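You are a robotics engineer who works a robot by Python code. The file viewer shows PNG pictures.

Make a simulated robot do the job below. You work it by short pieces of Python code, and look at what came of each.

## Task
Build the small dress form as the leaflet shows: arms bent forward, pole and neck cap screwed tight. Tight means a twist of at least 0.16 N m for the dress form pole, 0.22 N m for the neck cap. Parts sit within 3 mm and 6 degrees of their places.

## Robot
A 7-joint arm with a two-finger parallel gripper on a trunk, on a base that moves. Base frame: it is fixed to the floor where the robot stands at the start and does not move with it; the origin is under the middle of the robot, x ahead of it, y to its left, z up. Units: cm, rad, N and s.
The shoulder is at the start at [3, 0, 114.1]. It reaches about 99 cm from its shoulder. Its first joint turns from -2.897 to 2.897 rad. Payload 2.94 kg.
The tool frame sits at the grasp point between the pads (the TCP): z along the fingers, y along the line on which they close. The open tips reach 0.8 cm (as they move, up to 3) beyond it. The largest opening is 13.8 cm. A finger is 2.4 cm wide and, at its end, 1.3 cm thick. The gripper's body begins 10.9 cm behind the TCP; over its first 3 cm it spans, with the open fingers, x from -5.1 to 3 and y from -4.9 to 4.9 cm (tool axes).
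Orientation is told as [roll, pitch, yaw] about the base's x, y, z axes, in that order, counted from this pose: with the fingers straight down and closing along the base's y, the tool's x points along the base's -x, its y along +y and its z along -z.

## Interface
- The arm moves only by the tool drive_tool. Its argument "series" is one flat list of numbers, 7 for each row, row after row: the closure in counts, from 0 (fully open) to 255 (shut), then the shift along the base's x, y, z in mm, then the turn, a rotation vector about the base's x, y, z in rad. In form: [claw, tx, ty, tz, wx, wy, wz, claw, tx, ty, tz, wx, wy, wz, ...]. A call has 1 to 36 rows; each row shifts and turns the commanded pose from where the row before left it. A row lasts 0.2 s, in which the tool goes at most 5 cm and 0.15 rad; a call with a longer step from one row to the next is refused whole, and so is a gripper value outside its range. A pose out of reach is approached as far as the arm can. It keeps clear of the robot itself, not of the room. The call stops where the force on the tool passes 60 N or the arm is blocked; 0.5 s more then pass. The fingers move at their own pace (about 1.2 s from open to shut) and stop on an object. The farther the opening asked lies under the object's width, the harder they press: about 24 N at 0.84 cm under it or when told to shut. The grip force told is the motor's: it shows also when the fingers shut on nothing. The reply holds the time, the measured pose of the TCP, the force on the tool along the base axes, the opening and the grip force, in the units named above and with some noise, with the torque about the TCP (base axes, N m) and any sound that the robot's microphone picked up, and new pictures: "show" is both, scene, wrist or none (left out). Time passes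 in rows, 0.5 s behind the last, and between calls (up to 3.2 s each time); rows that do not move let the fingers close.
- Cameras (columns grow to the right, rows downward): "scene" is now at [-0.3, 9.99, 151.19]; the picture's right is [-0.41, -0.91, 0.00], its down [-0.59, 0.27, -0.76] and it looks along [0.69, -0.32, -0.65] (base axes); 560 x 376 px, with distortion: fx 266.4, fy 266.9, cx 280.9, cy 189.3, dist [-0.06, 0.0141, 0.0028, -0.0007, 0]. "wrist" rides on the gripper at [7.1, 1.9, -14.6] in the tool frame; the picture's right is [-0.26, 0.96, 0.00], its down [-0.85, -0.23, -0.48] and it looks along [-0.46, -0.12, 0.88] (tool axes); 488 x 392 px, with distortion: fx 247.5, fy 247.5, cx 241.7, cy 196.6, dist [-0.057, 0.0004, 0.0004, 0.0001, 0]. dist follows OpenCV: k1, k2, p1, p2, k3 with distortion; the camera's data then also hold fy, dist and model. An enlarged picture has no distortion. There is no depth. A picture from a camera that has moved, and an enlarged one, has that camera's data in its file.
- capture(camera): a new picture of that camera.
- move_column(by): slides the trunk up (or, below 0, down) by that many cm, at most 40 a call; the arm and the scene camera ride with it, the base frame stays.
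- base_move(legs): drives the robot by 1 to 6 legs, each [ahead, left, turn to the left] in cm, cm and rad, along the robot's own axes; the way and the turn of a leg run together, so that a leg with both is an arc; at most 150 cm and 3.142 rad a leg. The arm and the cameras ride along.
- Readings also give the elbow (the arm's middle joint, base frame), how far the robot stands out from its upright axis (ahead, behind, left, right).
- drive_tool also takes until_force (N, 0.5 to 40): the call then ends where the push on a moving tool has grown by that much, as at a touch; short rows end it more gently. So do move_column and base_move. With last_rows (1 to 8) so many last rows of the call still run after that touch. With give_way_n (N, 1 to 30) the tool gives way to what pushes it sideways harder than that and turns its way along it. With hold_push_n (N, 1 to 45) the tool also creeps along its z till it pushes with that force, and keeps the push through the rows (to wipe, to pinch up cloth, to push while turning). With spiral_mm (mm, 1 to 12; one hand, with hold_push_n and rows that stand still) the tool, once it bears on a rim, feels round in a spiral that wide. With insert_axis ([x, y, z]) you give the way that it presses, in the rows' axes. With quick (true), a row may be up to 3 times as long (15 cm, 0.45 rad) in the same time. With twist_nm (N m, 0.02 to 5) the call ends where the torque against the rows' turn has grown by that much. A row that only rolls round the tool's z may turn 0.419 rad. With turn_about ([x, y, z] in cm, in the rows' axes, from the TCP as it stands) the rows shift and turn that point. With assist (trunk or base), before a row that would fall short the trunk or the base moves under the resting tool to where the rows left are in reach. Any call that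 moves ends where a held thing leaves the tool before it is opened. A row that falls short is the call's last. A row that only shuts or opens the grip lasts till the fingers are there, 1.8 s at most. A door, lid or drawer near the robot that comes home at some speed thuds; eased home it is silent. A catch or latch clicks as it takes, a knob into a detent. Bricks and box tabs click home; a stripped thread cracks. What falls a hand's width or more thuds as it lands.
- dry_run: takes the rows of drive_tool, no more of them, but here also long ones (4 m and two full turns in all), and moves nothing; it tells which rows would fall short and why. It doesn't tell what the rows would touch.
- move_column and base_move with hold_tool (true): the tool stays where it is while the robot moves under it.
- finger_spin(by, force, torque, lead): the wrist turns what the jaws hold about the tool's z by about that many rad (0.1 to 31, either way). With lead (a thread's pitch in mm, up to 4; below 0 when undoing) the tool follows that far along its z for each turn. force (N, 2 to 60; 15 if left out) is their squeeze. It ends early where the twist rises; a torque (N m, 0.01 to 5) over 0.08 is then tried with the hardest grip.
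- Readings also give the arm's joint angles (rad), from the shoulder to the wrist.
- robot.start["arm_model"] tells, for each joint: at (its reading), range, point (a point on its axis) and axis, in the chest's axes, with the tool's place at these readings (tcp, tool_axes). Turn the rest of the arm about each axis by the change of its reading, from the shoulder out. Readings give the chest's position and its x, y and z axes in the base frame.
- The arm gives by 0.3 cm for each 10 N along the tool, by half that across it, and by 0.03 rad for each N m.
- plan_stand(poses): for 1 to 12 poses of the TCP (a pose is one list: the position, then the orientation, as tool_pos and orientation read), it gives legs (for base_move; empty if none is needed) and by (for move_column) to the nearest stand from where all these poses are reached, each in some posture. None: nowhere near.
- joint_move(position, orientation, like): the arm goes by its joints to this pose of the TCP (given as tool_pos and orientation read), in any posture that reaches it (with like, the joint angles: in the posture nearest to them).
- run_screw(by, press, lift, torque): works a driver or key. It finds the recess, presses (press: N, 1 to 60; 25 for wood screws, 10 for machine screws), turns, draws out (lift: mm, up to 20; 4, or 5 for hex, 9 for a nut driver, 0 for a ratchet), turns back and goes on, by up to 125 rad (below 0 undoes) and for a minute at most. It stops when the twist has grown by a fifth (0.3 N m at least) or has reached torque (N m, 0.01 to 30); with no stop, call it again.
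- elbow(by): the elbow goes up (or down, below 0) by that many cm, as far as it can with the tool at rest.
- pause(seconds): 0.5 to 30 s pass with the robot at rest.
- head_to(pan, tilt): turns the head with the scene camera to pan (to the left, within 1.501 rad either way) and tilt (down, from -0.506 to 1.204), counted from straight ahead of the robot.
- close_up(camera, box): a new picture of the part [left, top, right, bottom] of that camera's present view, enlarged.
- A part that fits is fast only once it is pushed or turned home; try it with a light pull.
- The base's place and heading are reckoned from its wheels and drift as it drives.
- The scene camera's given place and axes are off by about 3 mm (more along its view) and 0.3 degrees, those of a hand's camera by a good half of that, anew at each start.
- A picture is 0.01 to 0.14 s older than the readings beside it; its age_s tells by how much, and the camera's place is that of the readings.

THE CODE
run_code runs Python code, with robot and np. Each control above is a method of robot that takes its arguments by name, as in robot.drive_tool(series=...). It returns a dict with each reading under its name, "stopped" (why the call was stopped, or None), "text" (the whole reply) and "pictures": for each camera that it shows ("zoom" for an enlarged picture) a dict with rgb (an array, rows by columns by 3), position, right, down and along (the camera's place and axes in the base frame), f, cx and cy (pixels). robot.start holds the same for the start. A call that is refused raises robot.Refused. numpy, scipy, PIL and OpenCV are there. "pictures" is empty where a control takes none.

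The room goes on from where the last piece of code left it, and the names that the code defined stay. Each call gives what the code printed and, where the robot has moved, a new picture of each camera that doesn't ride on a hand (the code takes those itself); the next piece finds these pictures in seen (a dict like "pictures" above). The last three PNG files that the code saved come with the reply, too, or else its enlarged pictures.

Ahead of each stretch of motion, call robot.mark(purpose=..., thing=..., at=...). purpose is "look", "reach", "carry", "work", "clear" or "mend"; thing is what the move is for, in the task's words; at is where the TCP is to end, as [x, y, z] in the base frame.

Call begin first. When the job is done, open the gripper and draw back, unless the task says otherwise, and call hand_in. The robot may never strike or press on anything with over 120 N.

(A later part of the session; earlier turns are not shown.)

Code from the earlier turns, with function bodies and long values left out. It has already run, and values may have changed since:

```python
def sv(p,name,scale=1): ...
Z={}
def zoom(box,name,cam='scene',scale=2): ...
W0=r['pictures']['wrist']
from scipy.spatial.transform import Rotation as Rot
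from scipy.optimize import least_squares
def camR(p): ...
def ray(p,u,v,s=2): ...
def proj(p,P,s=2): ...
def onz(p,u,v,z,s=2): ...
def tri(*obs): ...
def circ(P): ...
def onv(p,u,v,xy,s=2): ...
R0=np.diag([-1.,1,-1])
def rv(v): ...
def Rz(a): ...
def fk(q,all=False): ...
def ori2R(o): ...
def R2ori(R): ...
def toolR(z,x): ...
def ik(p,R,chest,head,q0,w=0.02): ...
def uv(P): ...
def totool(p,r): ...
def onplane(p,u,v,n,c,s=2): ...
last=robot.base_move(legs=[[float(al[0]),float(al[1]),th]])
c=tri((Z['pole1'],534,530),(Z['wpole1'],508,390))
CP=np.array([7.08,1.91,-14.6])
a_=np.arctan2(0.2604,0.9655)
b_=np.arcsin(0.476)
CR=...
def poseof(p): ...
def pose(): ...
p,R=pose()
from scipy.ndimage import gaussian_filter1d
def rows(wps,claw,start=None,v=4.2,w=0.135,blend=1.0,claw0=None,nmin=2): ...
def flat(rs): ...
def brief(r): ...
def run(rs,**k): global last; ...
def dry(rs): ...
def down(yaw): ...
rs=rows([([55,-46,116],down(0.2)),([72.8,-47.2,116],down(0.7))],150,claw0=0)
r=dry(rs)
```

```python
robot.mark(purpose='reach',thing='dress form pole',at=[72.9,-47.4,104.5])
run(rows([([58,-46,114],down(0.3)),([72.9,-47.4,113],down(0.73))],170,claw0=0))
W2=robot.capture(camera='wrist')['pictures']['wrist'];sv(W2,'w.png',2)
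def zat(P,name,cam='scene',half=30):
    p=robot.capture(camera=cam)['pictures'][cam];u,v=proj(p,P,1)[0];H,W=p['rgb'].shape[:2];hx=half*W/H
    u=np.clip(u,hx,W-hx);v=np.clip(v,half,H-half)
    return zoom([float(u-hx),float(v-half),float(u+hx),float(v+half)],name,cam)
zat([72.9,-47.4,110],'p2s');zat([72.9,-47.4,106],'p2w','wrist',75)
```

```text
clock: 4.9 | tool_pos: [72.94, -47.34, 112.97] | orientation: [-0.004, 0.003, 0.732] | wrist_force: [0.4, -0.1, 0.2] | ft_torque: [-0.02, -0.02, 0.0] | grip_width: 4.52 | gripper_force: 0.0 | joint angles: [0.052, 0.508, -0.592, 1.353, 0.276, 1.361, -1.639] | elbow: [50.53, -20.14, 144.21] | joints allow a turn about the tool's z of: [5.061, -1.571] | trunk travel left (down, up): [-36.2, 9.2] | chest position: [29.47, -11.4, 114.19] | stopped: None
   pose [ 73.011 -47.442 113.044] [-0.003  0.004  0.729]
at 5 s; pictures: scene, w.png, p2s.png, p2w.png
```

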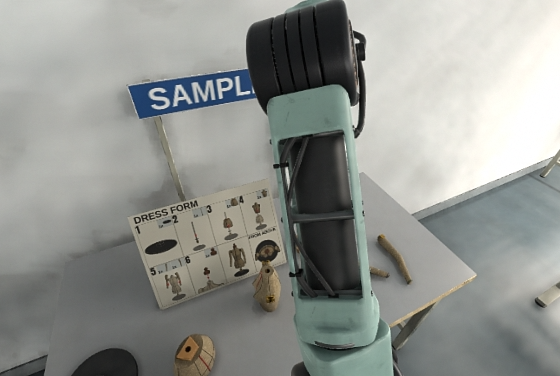

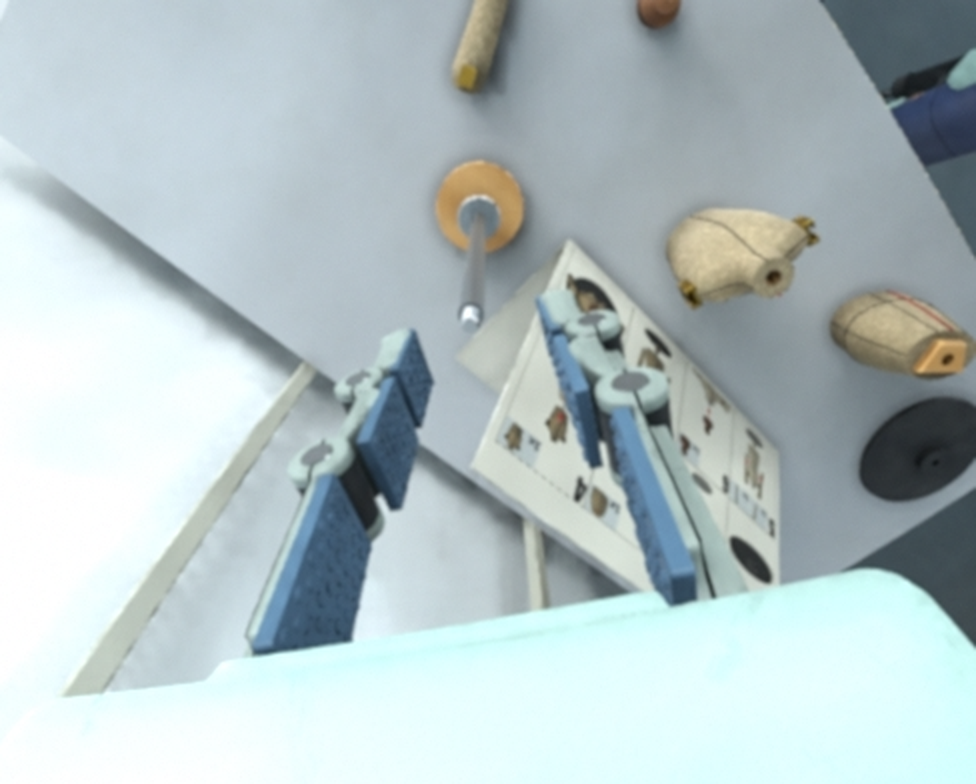

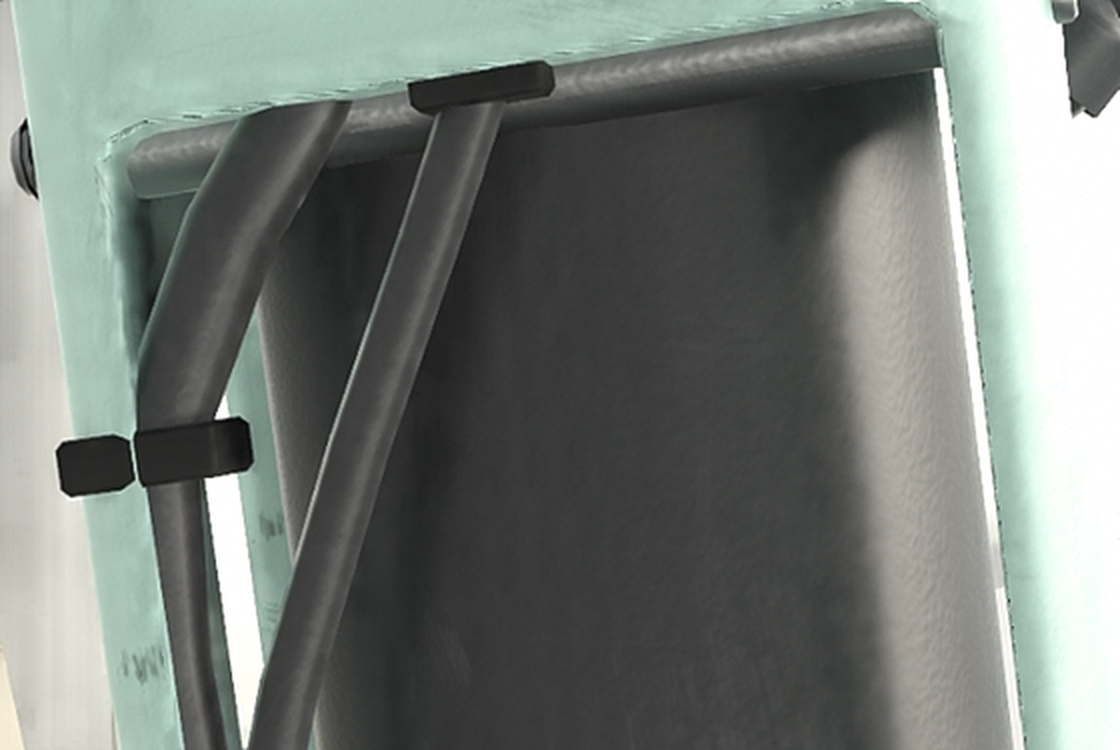

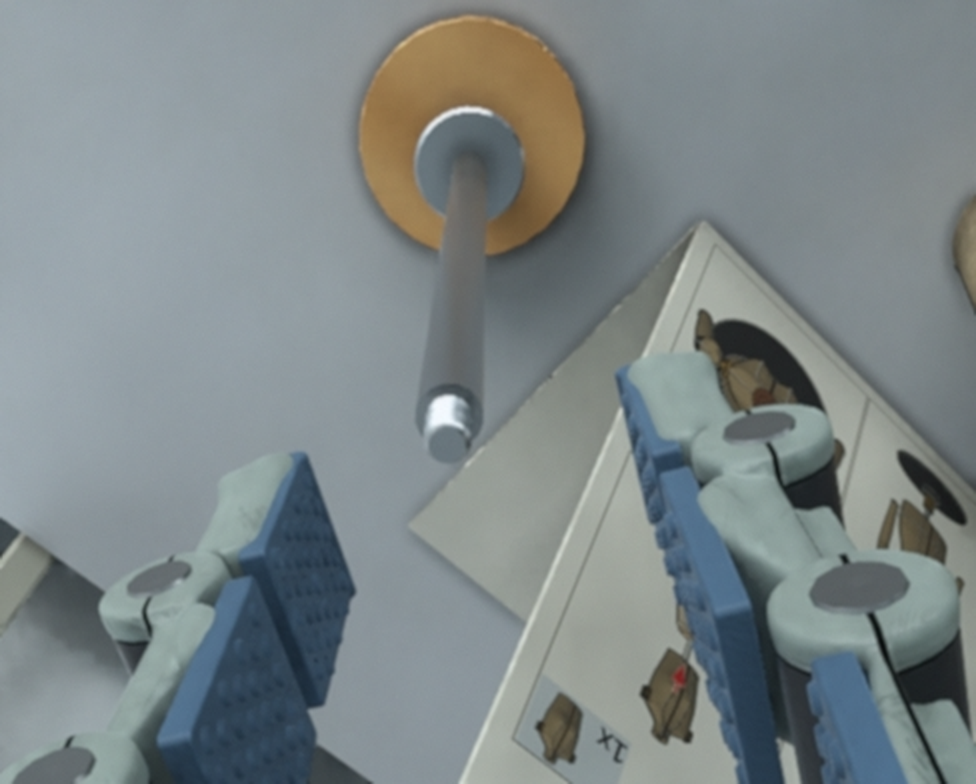

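```python
print('top',tri((Z['pole1'],581,38),(Z['p2w'],447,444)))
print('collar',tri((Z['wpole1'],508,390),(Z['p2w'],469,166)),tri((Z['pole1'],534,530),(Z['p2w'],469,166)))
zat([64.8,-24.3,84],'t2w','wrist',38);zoom([400,140,488,250],'h2w','wrist');zoom([210,0,350,80],'a2w','wrist')
```

```text
top (array([ 73.402, -47.923, 107.622]), array([0.051, 0.051]))
collar (array([ 73.249, -47.858,  80.048]), array([0.156, 0.156])) (array([ 73.318, -47.955,  79.481]), array([0.04, 0.04]))
at 5 s; pictures: t2w.png, h2w.png, a2w.png
```

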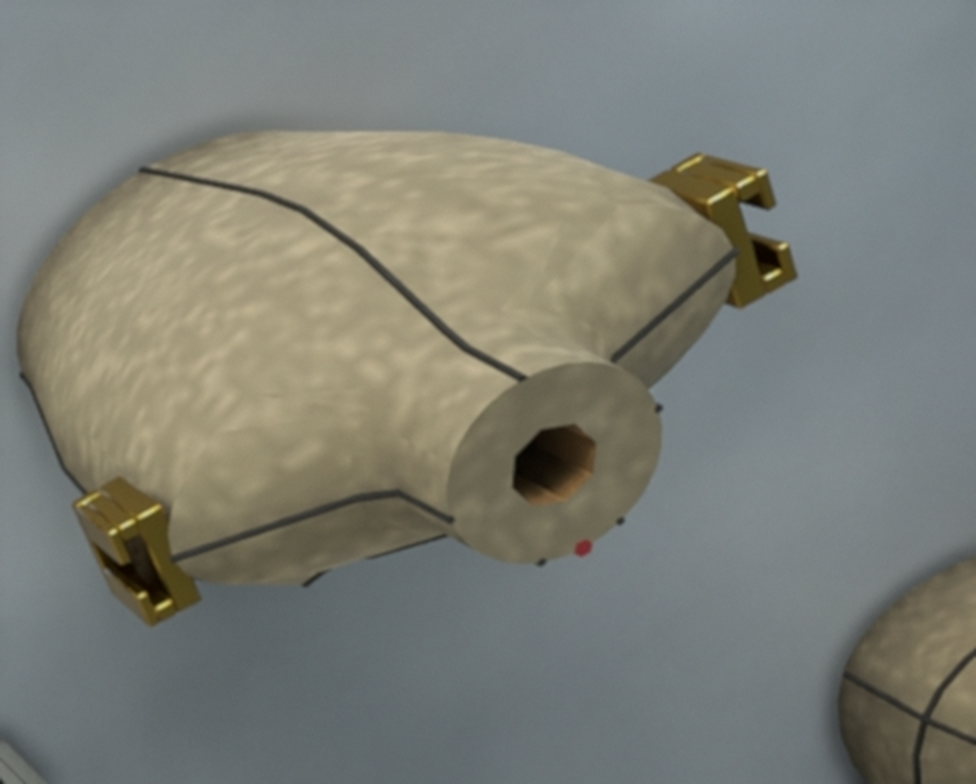

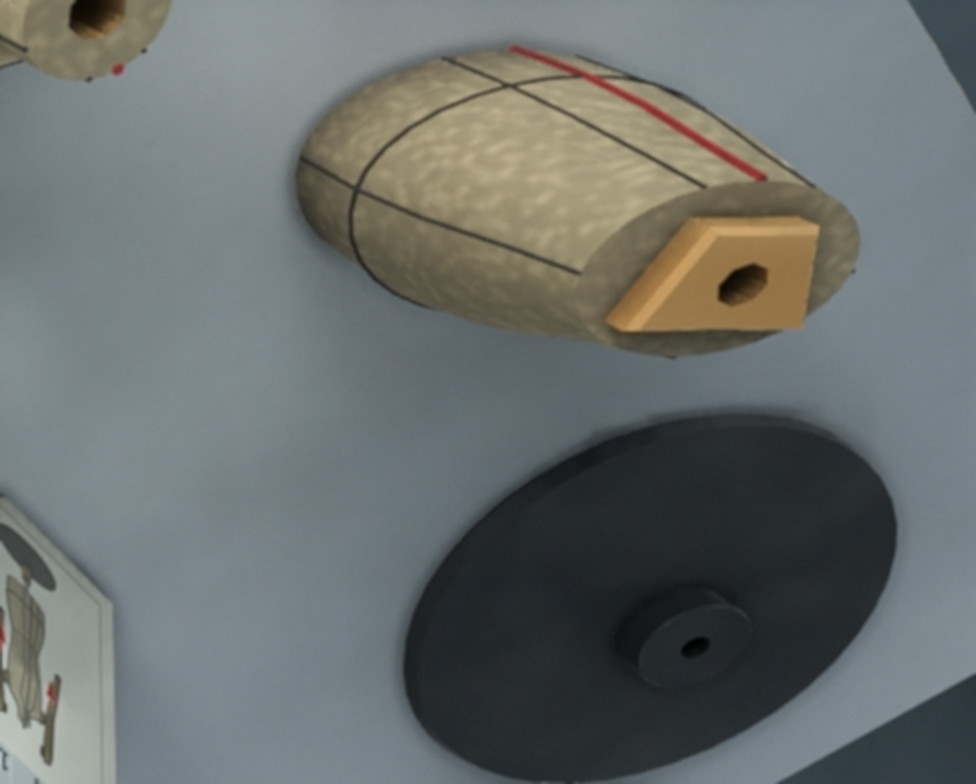

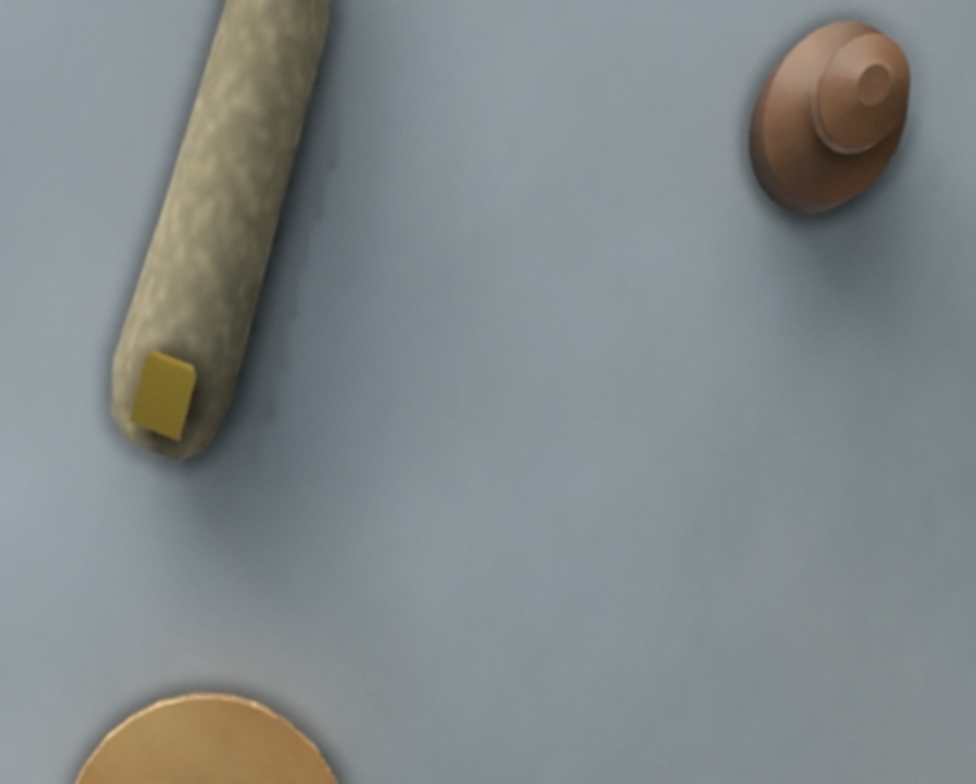

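```python
Z['W2']=W2
OBS=[] # (point, picture, u, v)
def ob(pt,*lst):
    for im,u,v in lst: OBS.append((pt,im,u,v))
STAND={k:0 for k in ['arms','warms','base','wbase','torso','wtorso','pole','hip','fL','fR']}
ob('cap',('arms',123,583),('warms',800,265),('cap1',609,283),('wcap1',488,467),('a2w',874,84))
ob('tab1',('arms',208,188),('warms',583,571),('arms1',264,280),('warms1',830,617),('wpole1',79,93),('a2w',162,397))
ob('tab2',('arms',770,176),('warms',104,529),('arms1',744,154),('warms1',265,682))
ob('hole',('base',519,305),('wbase',714,474),('h2w',695,647))
ob('hiphole',('hip',510,241),('h2w',743,284))
ob('hipredb',('hip',655,577),('h2w',514,48))
ob('hipredt',('hip',593,317),('h2w',763,177))
ob('tsb',('torso',492,698),('wtorso',429,232),('torso1',589,711))
ob('neck',('torso',522,136),('torso1',559,323),('t2w',555,464))
ob('neckred',('torso',452,131),('torso1',501,331),('t2w',583,548))
ob('collar',('pole',568,538),('pole1',534,530),('wpole1',508,390),('p2w',469,166))
ob('ptop',('pole',641,69),('pole1',581,40),('p2w',447,444))
ob('slotbl',('torso',541,485),('wtorso',535,518),('slot1',676,545))
ob('slotbr',('torso',451,479),('wtorso',636,537),('slot1',478,574))
PAD=[('fL',0,0,1,-1,608,47),('fL',0,0,-1,-1,701,218),('fL',0,1,1,-1,467,222),('fL',0,1,-1,-1,590,402),('fR',0,0,1,1,186,124),('fR',0,0,-1,1,202,345),('fR',0,1,1,1,357,232),('fR',0,1,-1,1,361,488),
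 ('p2w',1,2,1,-1,302,453),('p2w',1,2,-1,-1,356,592),('p2w',1,3,1,-1,263,556),('p2w',1,3,-1,-1,322,705),('p2w',1,2,1,1,616,372),('p2w',1,3,1,1,654,457)]
CAL=dict(w=np.zeros(6),s=np.zeros(6),o=np.zeros(3))
def iswrist(p): return p['rgb'].shape[1]==488
def corr(p,cal=None,stand=1):
    cal=cal or CAL;e=cal['w'] if iswrist(p) else cal['s'];R=camR(p);t=np.array(p['position'])+R@e[:3];R=R@rv(e[3:])
    if stand==0:
        G=Rz(cal['o'][2]);t=G@t+np.r_[cal['o'][:2],0];R=G@R
    q=dict(p);q.update(position=t,right=R[:,0],down=R[:,1],along=R[:,2]);return q
def lray(im,u,v):
    p=Z[im];return camR(p).T@ray(p,u,v)[1]
def bundle(padw=1.0):
    global PTS
    names=sorted({o[0] for o in OBS});P0=np.array([tri(*[(Z[o[1]],o[2],o[3]) for o in OBS if o[0]==n])[0] for n in names])
    pre=[(names.index(o[0]),iswrist(Z[o[1]]),STAND.get(o[1],1),np.array(Z[o[1]]['position']),camR(Z[o[1]]),lray(*o[1:])) for o in OBS]
    pp=[(g,k,sx,sy,lray(im,u,v)) for im,g,k,sx,sy,u,v in PAD]
    def f(x):
        ew,es,eo,pd=x[:6],x[6:12],x[12:15],x[15:22];P=x[22:].reshape(-1,3);Rw,Rs_,G=rv(ew[3:]),rv(es[3:]),Rz(eo[2]);res=[]
        for i,w,s,t,R,d in pre:
            t=t+R@(ew if w else es)[:3];R=R@(Rw if w else Rs_)
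            if s==0:t=G@t+np.r_[eo[:2],0];R=G@R
            c=R.T@(P[i]-t);res+=list((c/np.linalg.norm(c)-d)/(0.0008 if w else 0.0005))
        for g,k,sx,sy,d in pp:
            c=(CR@Rw).T@(np.array([sx*pd[6],sy*pd[g],pd[2+k]])-CP-CR@ew[:3]);res+=list((c/np.linalg.norm(c)-d)/0.003*padw)
        return np.r_[res,ew[:3]/.17,ew[3:]/.003,es[:3]/[.3,.3,.5],es[3:]/.005,eo/[.5,.5,.01],(pd[:2]-[6.9,2.26])/.08,(pd[2:]-[.8,-2.8,2.7,-.8,1.15])/.2]
    s=least_squares(f,np.r_[np.zeros(15),6.9,2.26,.7,-2.8,2.7,-.8,1.15,P0.ravel()],x_scale='jac')
    x=s.x;sd=np.sqrt(np.diag(np.linalg.inv(s.jac.T@s.jac)))
    CAL.update(w=x[:6],s=x[6:12],o=x[12:15]);PTS=dict(zip(names,x[22:].reshape(-1,3)))
    print('cost',2*s.cost,'n',2*len(OBS));print('w',x[:3],x[3:6]*1e3,'sd',sd[:3],sd[3:6]*1e3);print('s',x[6:9],x[9:12]*1e3,'sd',sd[6:9],sd[9:12]*1e3);print('o',x[12:15],'pad',x[15:22])
    rr=np.linalg.norm(s.fun[:3*len(OBS)].reshape(-1,3),axis=1)
    for i,n in enumerate(names):print(n,PTS[n],sd[22+3*i:25+3*i],[round(float(r),1) for r,o in zip(rr,OBS) if o[0]==n])
    print(np.linalg.norm(s.fun[3*len(OBS):3*len(OBS)+3*len(PAD)].reshape(-1,3),axis=1))
bundle(0.01);bundle(1)
```

```text
cost 22.008247231017965 n 92
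w [0.002 0.018 0.1  ] [-3.725 -3.18   0.834] sd [0.149 0.114 0.145] [1.441 2.103 2.163]
s [ 0.032 -0.359  0.095] [-0.18  -1.298 -2.535] sd [0.162 0.171 0.22 ] [1.631 2.242 2.118]
o [-0.41  -0.014 -0.001] pad [ 6.9    2.26   0.8   -2.8    2.7   -0.8    1.151]
cap [ 49.965 -41.415  76.194] [0.082 0.136 0.299] [2.5, 0.4, 1.1, 0.4, 0.5]
collar [ 73.499 -48.     79.952] [0.109 0.165 0.298] [0.4, 1.2, 0.9, 0.5]
hiphole [63.02   0.607 83.371] [0.073 0.102 0.328] [0.1, 0.1]
hipredb [59.623 -1.097 72.31 ] [0.069 0.091 0.379] [0.0, 0.0]
hipredt [60.398 -0.745 82.477] [0.067 0.095 0.33 ] [0.3, 0.3]
hole [73.851 22.2   74.952] [0.14  0.216 0.409] [0.4, 0.6, 0.1]
neck [ 65.409 -24.802  87.973] [0.059 0.065 0.272] [0.6, 0.4, 0.4]
neckred [ 66.298 -23.345  87.95 ] [0.061 0.061 0.274] [0.5, 0.6, 0.6]
ptop [ 73.496 -47.935 107.874] [0.112 0.143 0.196] [0.2, 0.3, 0.1]
slotbl [ 59.547 -22.594  82.241] [0.082 0.064 0.307] [0.8, 0.2, 0.5]
slotbr [ 60.677 -20.737  82.192] [0.083 0.059 0.31 ] [0.6, 0.3, 0.4]
tab1 [ 63.428 -54.292  75.073] [0.098 0.196 0.306] [0.3, 0.7, 0.6, 0.2, 0.4, 0.1]
tab2 [ 56.587 -70.882  75.004] [0.156 0.302 0.325] [0.3, 0.1, 0.2, 0.3]
tsb [ 61.929 -22.727  72.026] [0.09  0.071 0.359] [0.5, 0.2, 0.4]
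[0.035 0.028 0.036 0.031 0.002 0.015 0.043 0.037 0.033 0.019 0.048 0.057 0.017 0.041]
cost 52.128338430481 n 92
w [0.078 0.092 0.128] [-3.052 -2.668  0.699] sd [0.037 0.048 0.112] [1.316 1.973 1.326]
s [-0.022 -0.411  0.21 ] [-0.77  -1.202 -2.802] sd [0.159 0.152 0.162] [1.601 2.001 1.52 ]
o [-0.321 -0.082 -0.001] pad [ 6.96   2.37   0.624 -2.74   2.702 -0.662  1.158]
cap [ 50.003 -41.34   76.333] [0.054 0.057 0.164] [2.6, 0.5, 1.0, 0.6, 0.6]
collar [ 73.48  -47.903  80.062] [0.062 0.069 0.177] [0.4, 1.2, 0.9, 0.5]
hiphole [63.01   0.576 83.499] [0.066 0.086 0.222] [0.2, 0.2]
hipredb [59.615 -1.125 72.472] [0.066 0.079 0.25 ] [0.0, 0.0]
hipredt [60.395 -0.773 82.61 ] [0.063 0.081 0.221] [0.2, 0.3]
hole [73.801 22.102 75.099] [0.11  0.161 0.295] [0.3, 0.6, 0.2]
neck [ 65.408 -24.762  88.082] [0.042 0.04  0.168] [0.6, 0.3, 0.4]
neckred [ 66.295 -23.308  88.058] [0.043 0.041 0.17 ] [0.4, 0.5, 0.6]
ptop [ 73.5   -47.835 107.917] [0.054 0.029 0.135] [0.3, 0.1, 0.0]
slotbl [ 59.577 -22.574  82.336] [0.077 0.048 0.2  ] [0.7, 0.2, 0.6]
slotbr [ 60.704 -20.721  82.285] [0.078 0.048 0.204] [0.6, 0.2, 0.3]
tab1 [ 63.434 -54.18   75.198] [0.063 0.083 0.168] [0.2, 0.9, 0.7, 0.2, 0.4, 0.2]
tab2 [ 56.61  -70.715  75.138] [0.121 0.17  0.209] [0.4, 0.4, 0.4, 0.3]
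tsb [ 61.942 -22.701  72.153] [0.086 0.055 0.234] [0.6, 0.1, 0.4]
[0.328 1.208 1.57  0.615 1.138 1.774 1.959 1.612 0.244 1.449 0.853 1.657 1.39  1.49 ]
at 5 s; pictures: none, as the robot has not moved
```

```python
robot.mark(purpose='reach',thing='dress form pole',at=[73.5,-47.85,103])
run(rows([([73.5,-47.85,103],down(0.73))],205,claw0=170,v=3.5))
zat([73.5,-47.85,102],'p3w','wrist',110)
z=Z['p3w'];print(proj(corr(z),[PTS['ptop'],PTS['collar']]))
```

```text
clock: 6.3 | tool_pos: [73.57, -47.75, 102.94] | orientation: [0.001, -0.005, 0.728] | wrist_force: [0.3, -0.6, 0.6] | ft_torque: [0.0, 0.01, 0.0] | grip_width: 2.67 | gripper_force: 0.0 | joint angles: [0.087, 0.599, -0.532, 1.497, 0.328, 1.134, -1.679] | elbow: [52.96, -21.57, 142.04] | joints allow a turn about the tool's z of: [5.236, -1.571] | trunk travel left (down, up): [-36.2, 9.2] | chest position: [29.46, -11.39, 114.19] | stopped: None
   pose [ 73.504 -47.882 102.968] [ 0.002 -0.006  0.73 ]
[[488.002 569.104]
 [485.166 166.558]]
at 6 s; pictures: scene, p3w.png
```

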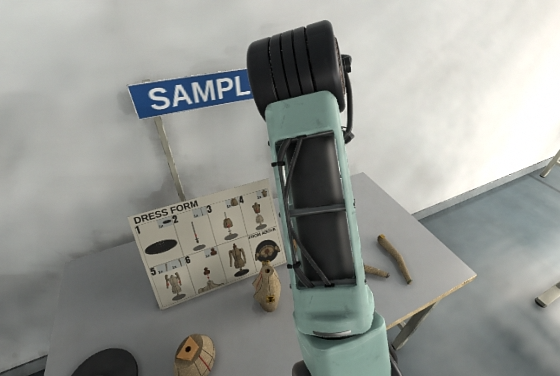

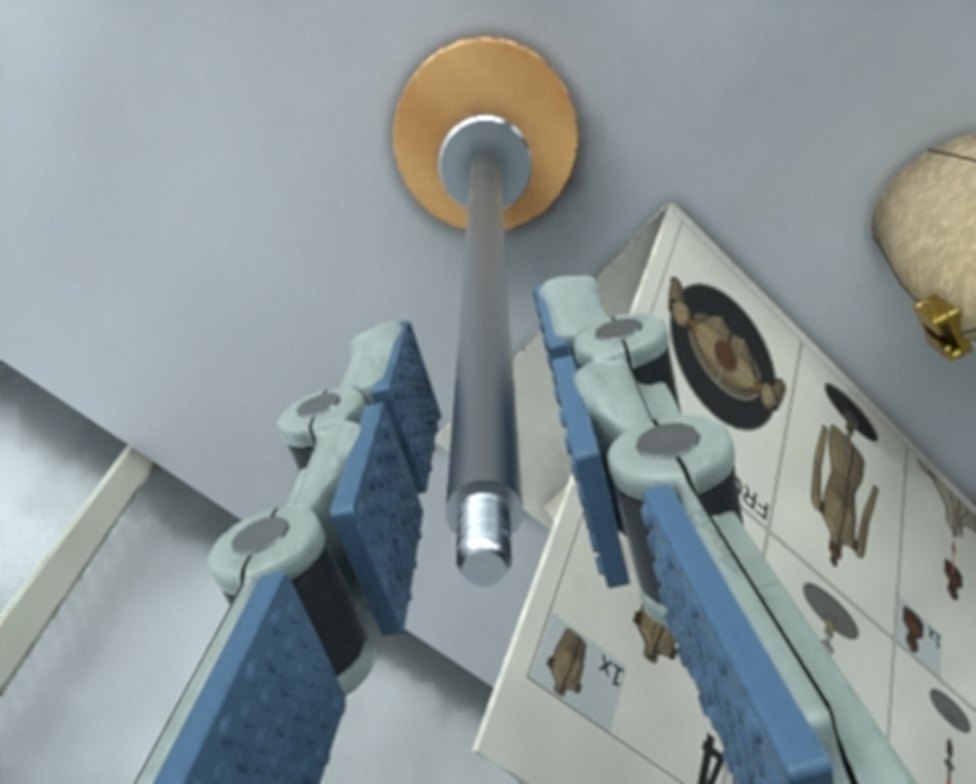

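```python
ob('ptop',('p3w',484,566));ob('collar',('p3w',485,165))
bundle(1)
p,R=pose();print(R.T@(PTS['ptop']-p),R.T@(PTS['collar']-p))
```

```text
cost 57.172339533358254 n 96
w [0.125 0.114 0.149] [-1.604 -5.452 -0.015] sd [0.028 0.046 0.111] [0.923 1.314 1.251]
s [-0.184 -0.365  0.207] [-1.19   0.704 -4.343] sd [0.129 0.147 0.151] [1.553 1.666 1.29 ]
o [-0.379 -0.015 -0.001] pad [ 6.951  2.368  0.622 -2.743  2.705 -0.663  1.156]
cap [ 49.968 -41.408  76.164] [0.05  0.044 0.138] [2.6, 0.5, 1.1, 0.6, 0.6]
collar [ 73.483 -47.989  79.884] [0.051 0.042 0.137] [0.4, 1.3, 0.9, 0.4, 0.7]
hiphole [63.043  0.609 83.234] [0.062 0.082 0.173] [0.1, 0.2]
hipredb [59.636 -1.117 72.174] [0.064 0.078 0.195] [0.0, 0.0]
hipredt [60.421 -0.744 82.347] [0.061 0.078 0.173] [0.2, 0.3]
hole [73.876 22.166 74.734] [0.101 0.149 0.225] [0.4, 0.6, 0.2]
neck [ 65.424 -24.772  87.899] [0.04  0.039 0.137] [0.6, 0.2, 0.5]
neckred [ 66.314 -23.316  87.871] [0.041 0.041 0.139] [0.4, 0.5, 0.7]
ptop [ 73.546 -47.851 107.805] [0.048 0.027 0.111] [0.4, 0.2, 1.1, 0.6]
slotbl [ 59.578 -22.593  82.131] [0.076 0.047 0.168] [0.7, 0.2, 0.5]
slotbr [ 60.71  -20.737  82.075] [0.078 0.048 0.171] [0.6, 0.2, 0.3]
tab1 [ 63.423 -54.293  75.019] [0.061 0.059 0.139] [0.1, 0.8, 0.6, 0.2, 0.4, 0.1]
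tab2 [ 56.567 -70.853  75.015] [0.119 0.152 0.195] [0.4, 0.2, 0.2, 0.3]
tsb [ 61.934 -22.743  71.917] [0.085 0.051 0.197] [0.5, 0.1, 0.4]
[0.283 1.163 1.614 0.566 1.175 1.79  1.97  1.666 0.167 1.355 0.782 1.58  1.475 1.551]
[-0.081  0.005 -4.836] [ 0.223 -0.108 23.083]
at 6 s; pictures: none, as the robot has not moved
```

```python
robot.mark(purpose='reach',thing='dress form pole',at=[73.5,-47.85,103])
run([[225,0,0,0,-0.002,0.004,0],[255,0,0,0,0,0,0],[255,0,0,0,0,0,0]])
robot.mark(purpose='carry',thing='dress form pole',at=[73.9,22.2,106])
run([[255,0,0,6,0,0,0],[255,0,0,14,0,0,0],[255,0,0,20,0,0,0],[255,0,0,10,0,0,0]])
p,R=pose();zat(p+[0,0,-1],'p4w','wrist',110)
```

```text
clock: 7.2 | tool_pos: [73.58, -47.74, 102.94] | orientation: [0.0, 0.003, 0.733] | wrist_force: [-0.1, 0.7, -0.9] | mean force: [-0.31, -0.35, 0.22] | ft_torque: [-0.01, 0.03, 0.02] | grip_width: 1.19 | gripper_force: 24.0 | joint angles: [0.08, 0.599, -0.536, 1.497, 0.319, 1.133, -1.672] | elbow: [53.16, -21.66, 141.81] | joints allow a turn about the tool's z of: [5.236, -1.571] | trunk travel left (down, up): [-36.2, 9.2] | chest position: [29.47, -11.4, 114.19] | stopped: None
   pose [ 73.523 -47.755 103.165] [-0.001  0.002  0.73 ]
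clock: 8.5 | tool_pos: [73.52, -47.71, 108.18] | orientation: [-0.002, 0.004, 0.729] | wrist_force: [-0.6, -0.6, -2.6] | ft_torque: [0.0, -0.03, -0.01] | grip_width: 1.19 | gripper_force: 23.8 | joint angles: [0.059, 0.557, -0.576, 1.422, 0.305, 1.251, -1.658] | elbow: [52.32, -20.91, 142.98] | joints allow a turn about the tool's z of: [5.061, -1.571] | trunk travel left (down, up): [-36.2, 9.2] | chest position: [29.51, -11.47, 114.11] | stopped: None
   pose [ 73.547 -47.768 108.145] [0.    0.004 0.728]
at 9 s; pictures: scene, p4w.png
```

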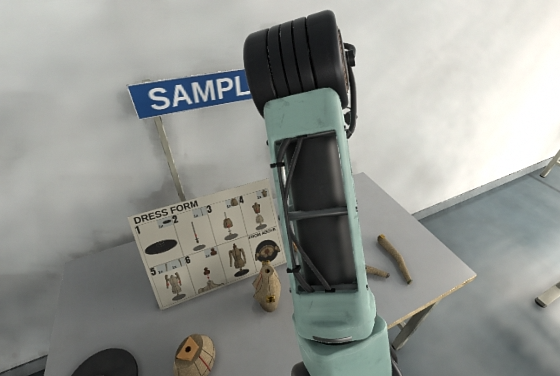

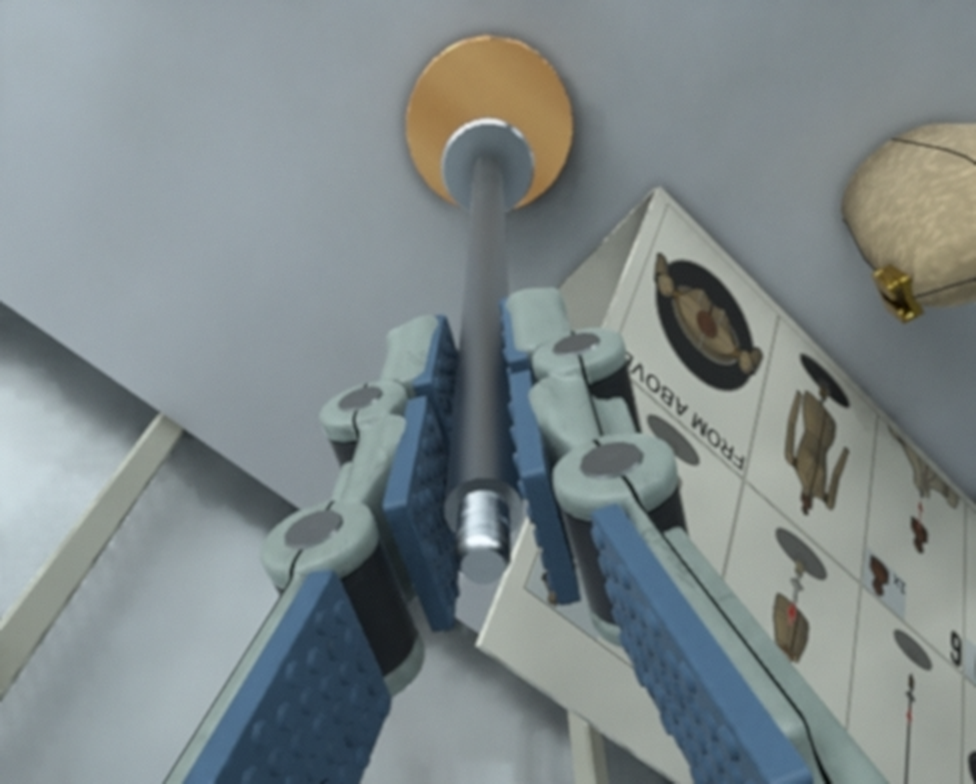

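```python
CH=np.array([29.47,-11.41,114.17]);HD=-0.2665
for q,tp,cp in [([0.113, -0.113, -0.911, 2.199, -0.105, 1.014, -0.967],[39.76, -43.66, 107.31],[39.694,-43.838,107.218]),([0.052, 0.508, -0.592, 1.353, 0.276, 1.361, -1.639],[72.94, -47.34, 112.97],[73.011,-47.442,113.044]),([0.087, 0.599, -0.532, 1.497, 0.328, 1.134, -1.679],[73.57, -47.75, 102.94],[73.504,-47.882,102.968]),([0.08, 0.599, -0.536, 1.497, 0.319, 1.133, -1.672],[73.58, -47.74, 102.94],[73.523,-47.755,103.165]),([0.059, 0.557, -0.576, 1.422, 0.305, 1.251, -1.658],[73.52, -47.71, 108.18],[73.547,-47.768,108.145])]:
    a,B=fk(np.array(q));a=CH+Rz(HD)@a;print(a,R2ori(Rz(HD)@B),np.array(tp)-a,np.array(cp)-a)
rs=rows([([70,-42,121],down(0.9)),([64,-22,122],down(1.6)),([67,4,121],down(2.4)),([73.9,22.2,112],down(3.1)),([73.9,22.2,108],down(3.1))],255)
dry(rs)
```

```text
[ 39.674 -43.841 107.381] [-0.001 -0.    -0.265] [ 0.086  0.181 -0.071] [ 0.02   0.003 -0.163]
[ 72.913 -47.402 113.068] [-0.003  0.005  0.731] [ 0.027  0.062 -0.098] [ 0.098 -0.04  -0.024]
[ 73.436 -47.794 103.146] [-0.    -0.006  0.73 ] [ 0.134  0.044 -0.206] [ 0.068 -0.088 -0.178]
[ 73.396 -47.818 103.19 ] [-0.001  0.004  0.731] [ 0.184  0.078 -0.25 ] [ 0.127  0.063 -0.025]
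[ 73.433 -47.742 108.162] [-0.002  0.003  0.73 ] [0.087 0.032 0.018] [ 0.114 -0.026 -0.017]
23 every row is in reach
at 9 s; pictures: scene
```

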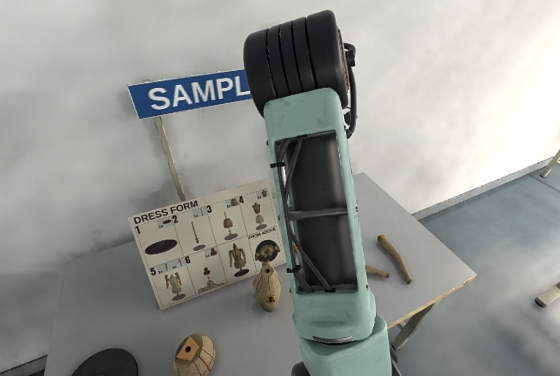

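```python
run(rs)
r=robot.head_to(pan=0.68,tilt=0.9);print(r['pictures']['scene']['position'])
zat([73.9,22.2,78],'p5s','scene',32);p,R=pose();zat([73.9,22.2,77],'p5w','wrist',60)
```

```text
clock: 14.1 | tool_pos: [73.79, 22.3, 108.02] | orientation: [0.005, -0.002, 3.105] | wrist_force: [0.6, 0.2, -2.2] | ft_torque: [-0.01, -0.04, 0.01] | grip_width: 1.03 | gripper_force: 24.2 | joint angles: [-0.888, 0.49, 0.103, 1.442, -0.052, 1.213, -2.372] | elbow: [48.19, -0.43, 144.38] | joints allow a turn about the tool's z of: [6.109, -0.698] | trunk travel left (down, up): [-36.2, 9.2] | chest position: [29.5, -11.45, 114.15] | stopped: None
   pose [ 73.907  22.222 107.942] [ 0.001 -0.003  3.104]
[ 32.3    6.78 149.67]
at 16 s; pictures: scene, p5s.png, p5w.png
```

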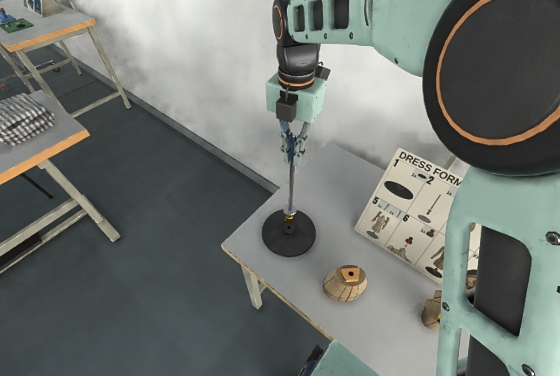

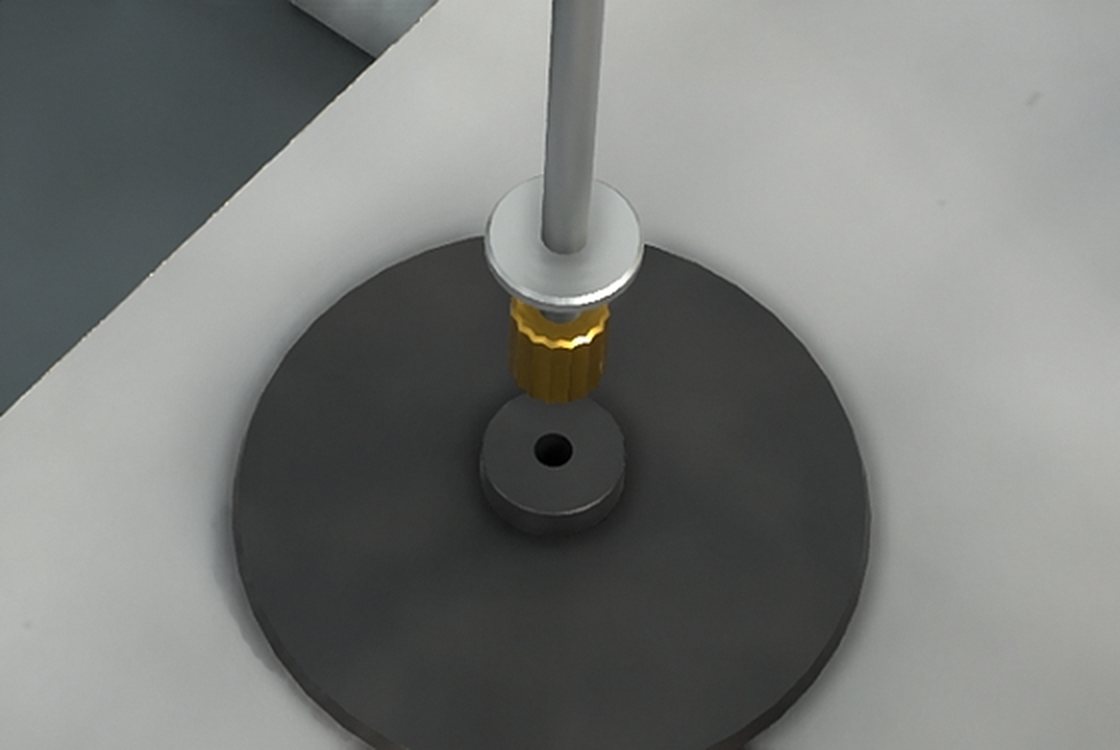

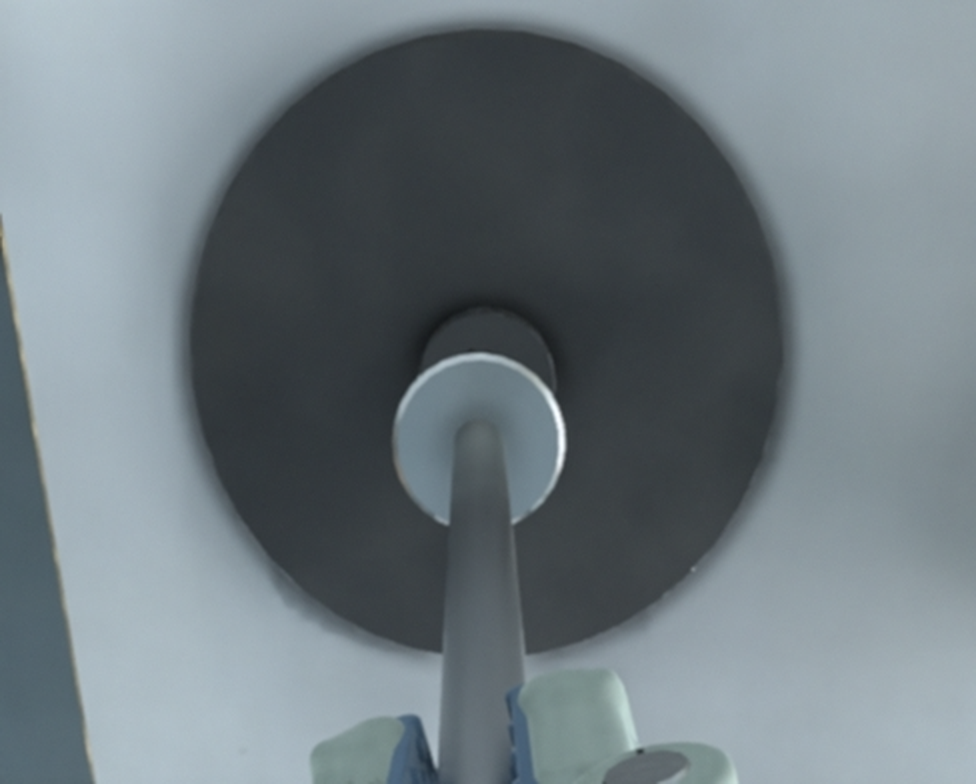

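```python
zat([73.9,22.2,114],'g5s','scene',58);zat([63,0.6,79],'h5s','scene',31)
from scipy.ndimage import map_coordinates,gaussian_filter
def edgecirc(p,C,r,angs,span=0.35,sign=0,chan=None):
    g=gaussian_filter(p['rgb'].astype(float).mean(2) if chan is None else p['rgb'].astype(float)@np.array(chan,float),0.8);out=[]
    for a in np.radians(angs):
        rr=np.linspace(r-span,r+span,81);P=np.array(C)+np.outer(rr,[np.cos(a),np.sin(a),0]);q=proj(p,P,1)
        if q.min()<2 or q[:,0].max()>g.shape[1]-3 or q[:,1].max()>g.shape[0]-3:continue
        s=np.gradient(map_coordinates(g,[q[:,1],q[:,0]],order=3));s=np.abs(s) if sign==0 else s*sign
        out.append(P[np.argmax(s)])
    out=np.array(out)
    f=lambda x:np.linalg.norm(out[:,:2]-x[:2],axis=1)-x[2]
    s=least_squares(f,[C[0],C[1],r],loss='cauchy',f_scale=0.02);return s.x,np.median(np.abs(s.fun)),len(out)
s5=corr(Z['p5s']);w5=corr(Z['p5w'])
print('hole',onz(s5,553,450,74.75),'collar',tri((s5,564,238),(w5,479,441)))
for z in (72.6,72.9,73.2): print(z,'disc w',edgecirc(w5,[73.9,22.2,z],8.8,np.arange(0,360,5),.6,1),'disc s',edgecirc(s5,onz(s5,552,505,z),8.8,np.arange(-60,100,5),.6,1))
print('collar w',edgecirc(w5,onz(w5,479,441,84.75),2.0,np.arange(0,360,5),.3,-1))
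print('boss s',edgecirc(s5,onz(s5,553,450,74.75),.5,np.arange(0,360,10),.2,1))
```

```text
hole [73.785 22.326 74.75 ] collar (array([74.107, 22.452, 84.628]), array([0.005, 0.005]))
72.6 disc w (array([73.865, 22.43 ,  8.924]), np.float64(0.011260998828332092), 72) disc s (array([73.754, 22.3  ,  8.835]), np.float64(0.009955242423752786), 32)
72.9 disc w (array([73.911, 22.417,  8.869]), np.float64(0.010314252044198113), 70) disc s (array([73.591, 22.24 ,  8.805]), np.float64(0.010711752198562685), 32)
73.2 disc w (array([73.952, 22.403,  8.815]), np.float64(0.012050852157228675), 70) disc s (array([73.426, 22.18 ,  8.771]), np.float64(0.012660073105150715), 32)
collar w (array([74.068, 22.485,  2.019]), np.float64(0.005740953763686774), 72)
boss s (array([73.794, 22.334,  0.525]), np.float64(0.002164104118522081), 36)
at 16 s; pictures: g5s.png, h5s.png
```

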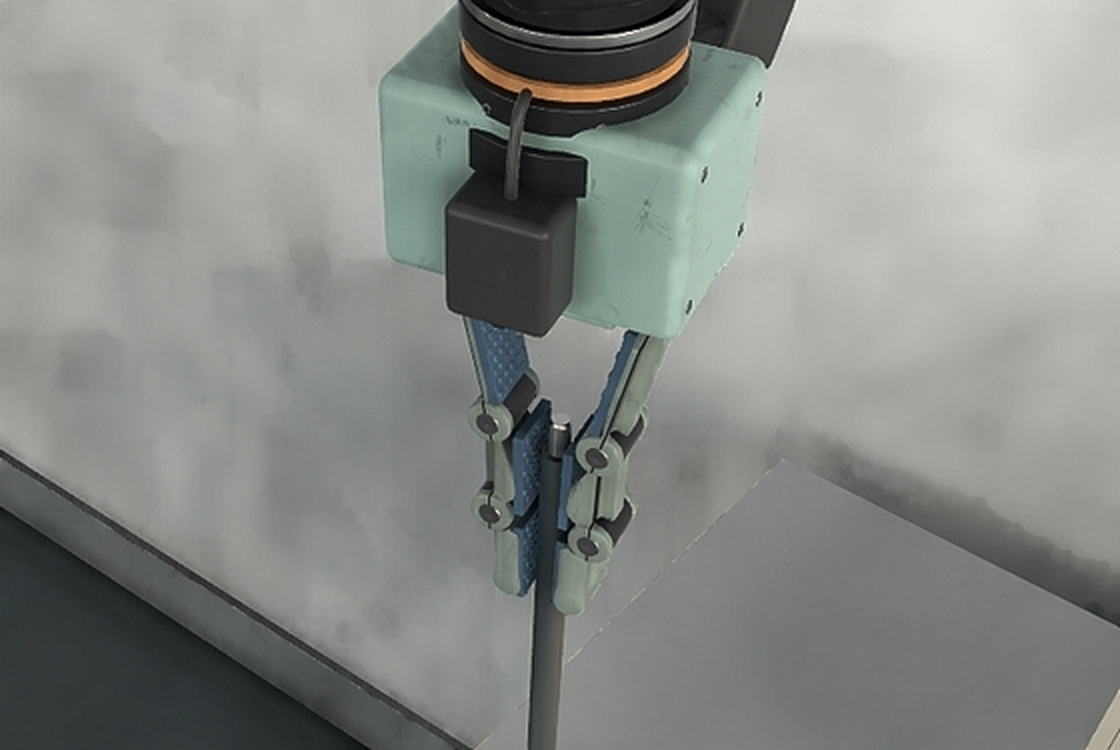

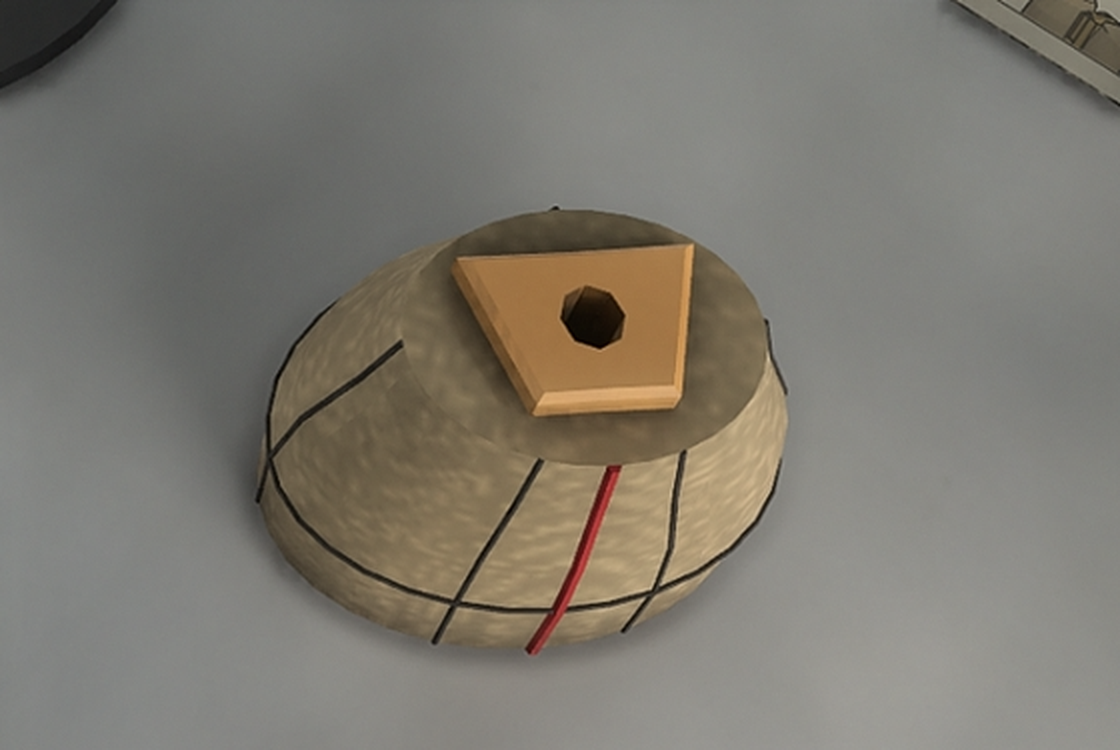

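```python
p,R=pose();z=zat(p+[0,0,-1],'p6w','wrist',110)
print(Z['p4w']['cx'],z['cx'],Z['p4w']['cy'],z['cy'])
t=tri((corr(Z['g5s']),561,421),(corr(z),484,566));print(t,R.T@(t[0]-p),R.T@(np.array([74.09,22.47,84.7])-p))
print(onz(s5,560,306,81.3),onz(s5,558,362,78.8))
```

```text
244.0 244.1 221.4 221.6
(array([ 73.854,  22.233, 112.755]), array([0.006, 0.006])) [-0.068 -0.018 -4.812] [ 0.26  -0.307 23.242]
[74.221 22.501 81.3  ] [74.09  22.427 78.8  ]
at 16 s; pictures: p6w.png
```

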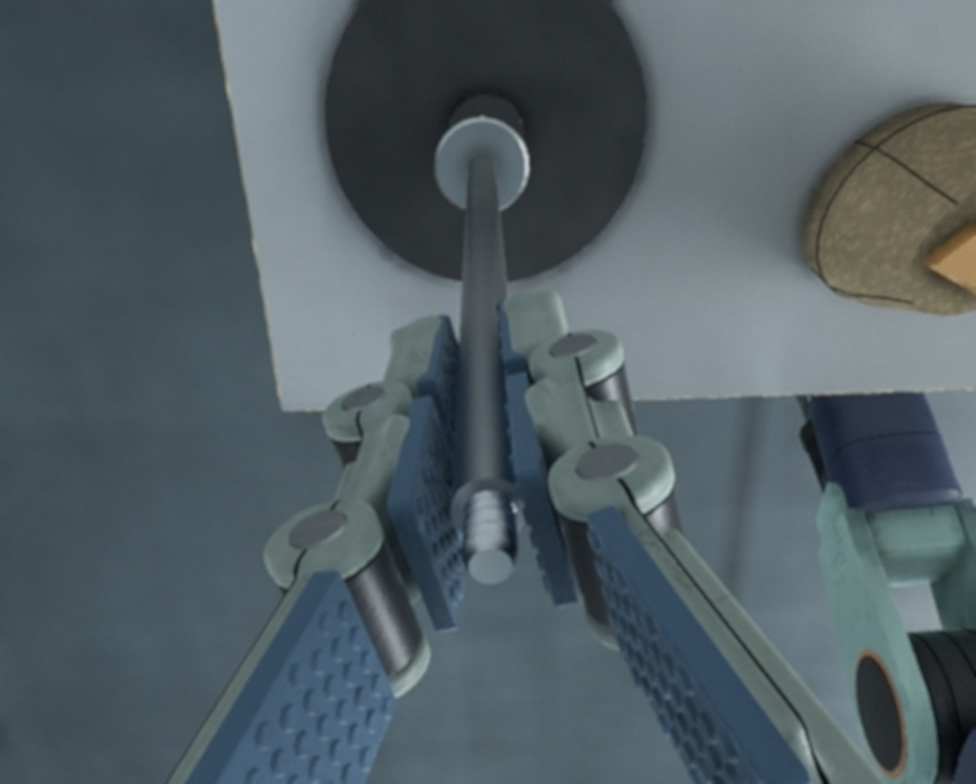

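```python
robot.mark(purpose='carry',thing='dress form pole',at=[73.85,22.35,104.8])
run([[255,-0.5,0.4,-12,-0.0037,0.003,0.15*.99],[255,-0.5,0.4,-12,-0.0037,0.003,0.15*.99]])
def chk(n):
    p,R=pose();zc=p[2]-23.25
    s=corr(zat([73.9,22.2,78],n+'s','scene',32));w=corr(zat([73.9,22.2,77],n+'w','wrist',60))
    print('disc w',edgecirc(w,[73.86,22.4,72.6],8.9,np.arange(0,360,5),.5,1))
    print('collar w',edgecirc(w,[73.86,22.4,zc],2.0,np.arange(0,360,5),.45,-1))
    print('collar s',edgecirc(s,[73.86,22.4,zc],2.0,np.r_[np.arange(-70,-5,4),np.arange(45,110,4)],.45,-1))
chk('p7')
```

```text
clock: 16.7 | tool_pos: [73.72, 22.26, 105.46] | orientation: [0.006, -0.008, -2.882] | wrist_force: [-0.5, -0.1, -2.5] | ft_torque: [-0.02, 0.0, 0.0] | grip_width: 1.03 | gripper_force: 23.5 | joint angles: [-0.873, 0.515, 0.129, 1.478, -0.072, 1.162, -2.653] | elbow: [49.33, -0.11, 143.72] | joints allow a turn about the tool's z of: [6.283, -1.047] | trunk travel left (down, up): [-36.2, 9.2] | chest position: [29.5, -11.45, 114.16] | stopped: None
   pose [ 73.804  22.198 105.527] [ 0.005 -0.007 -2.885]
disc w (array([73.859, 22.387,  8.928]), np.float64(0.009314583438859714), 65)
collar w (array([73.803, 22.408,  2.025]), np.float64(0.004062729806497245), 72)
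collar s (array([73.796, 22.402,  1.995]), np.float64(0.006479713791229802), 34)
at 17 s; pictures: scene, p7s.png, p7w.png
```

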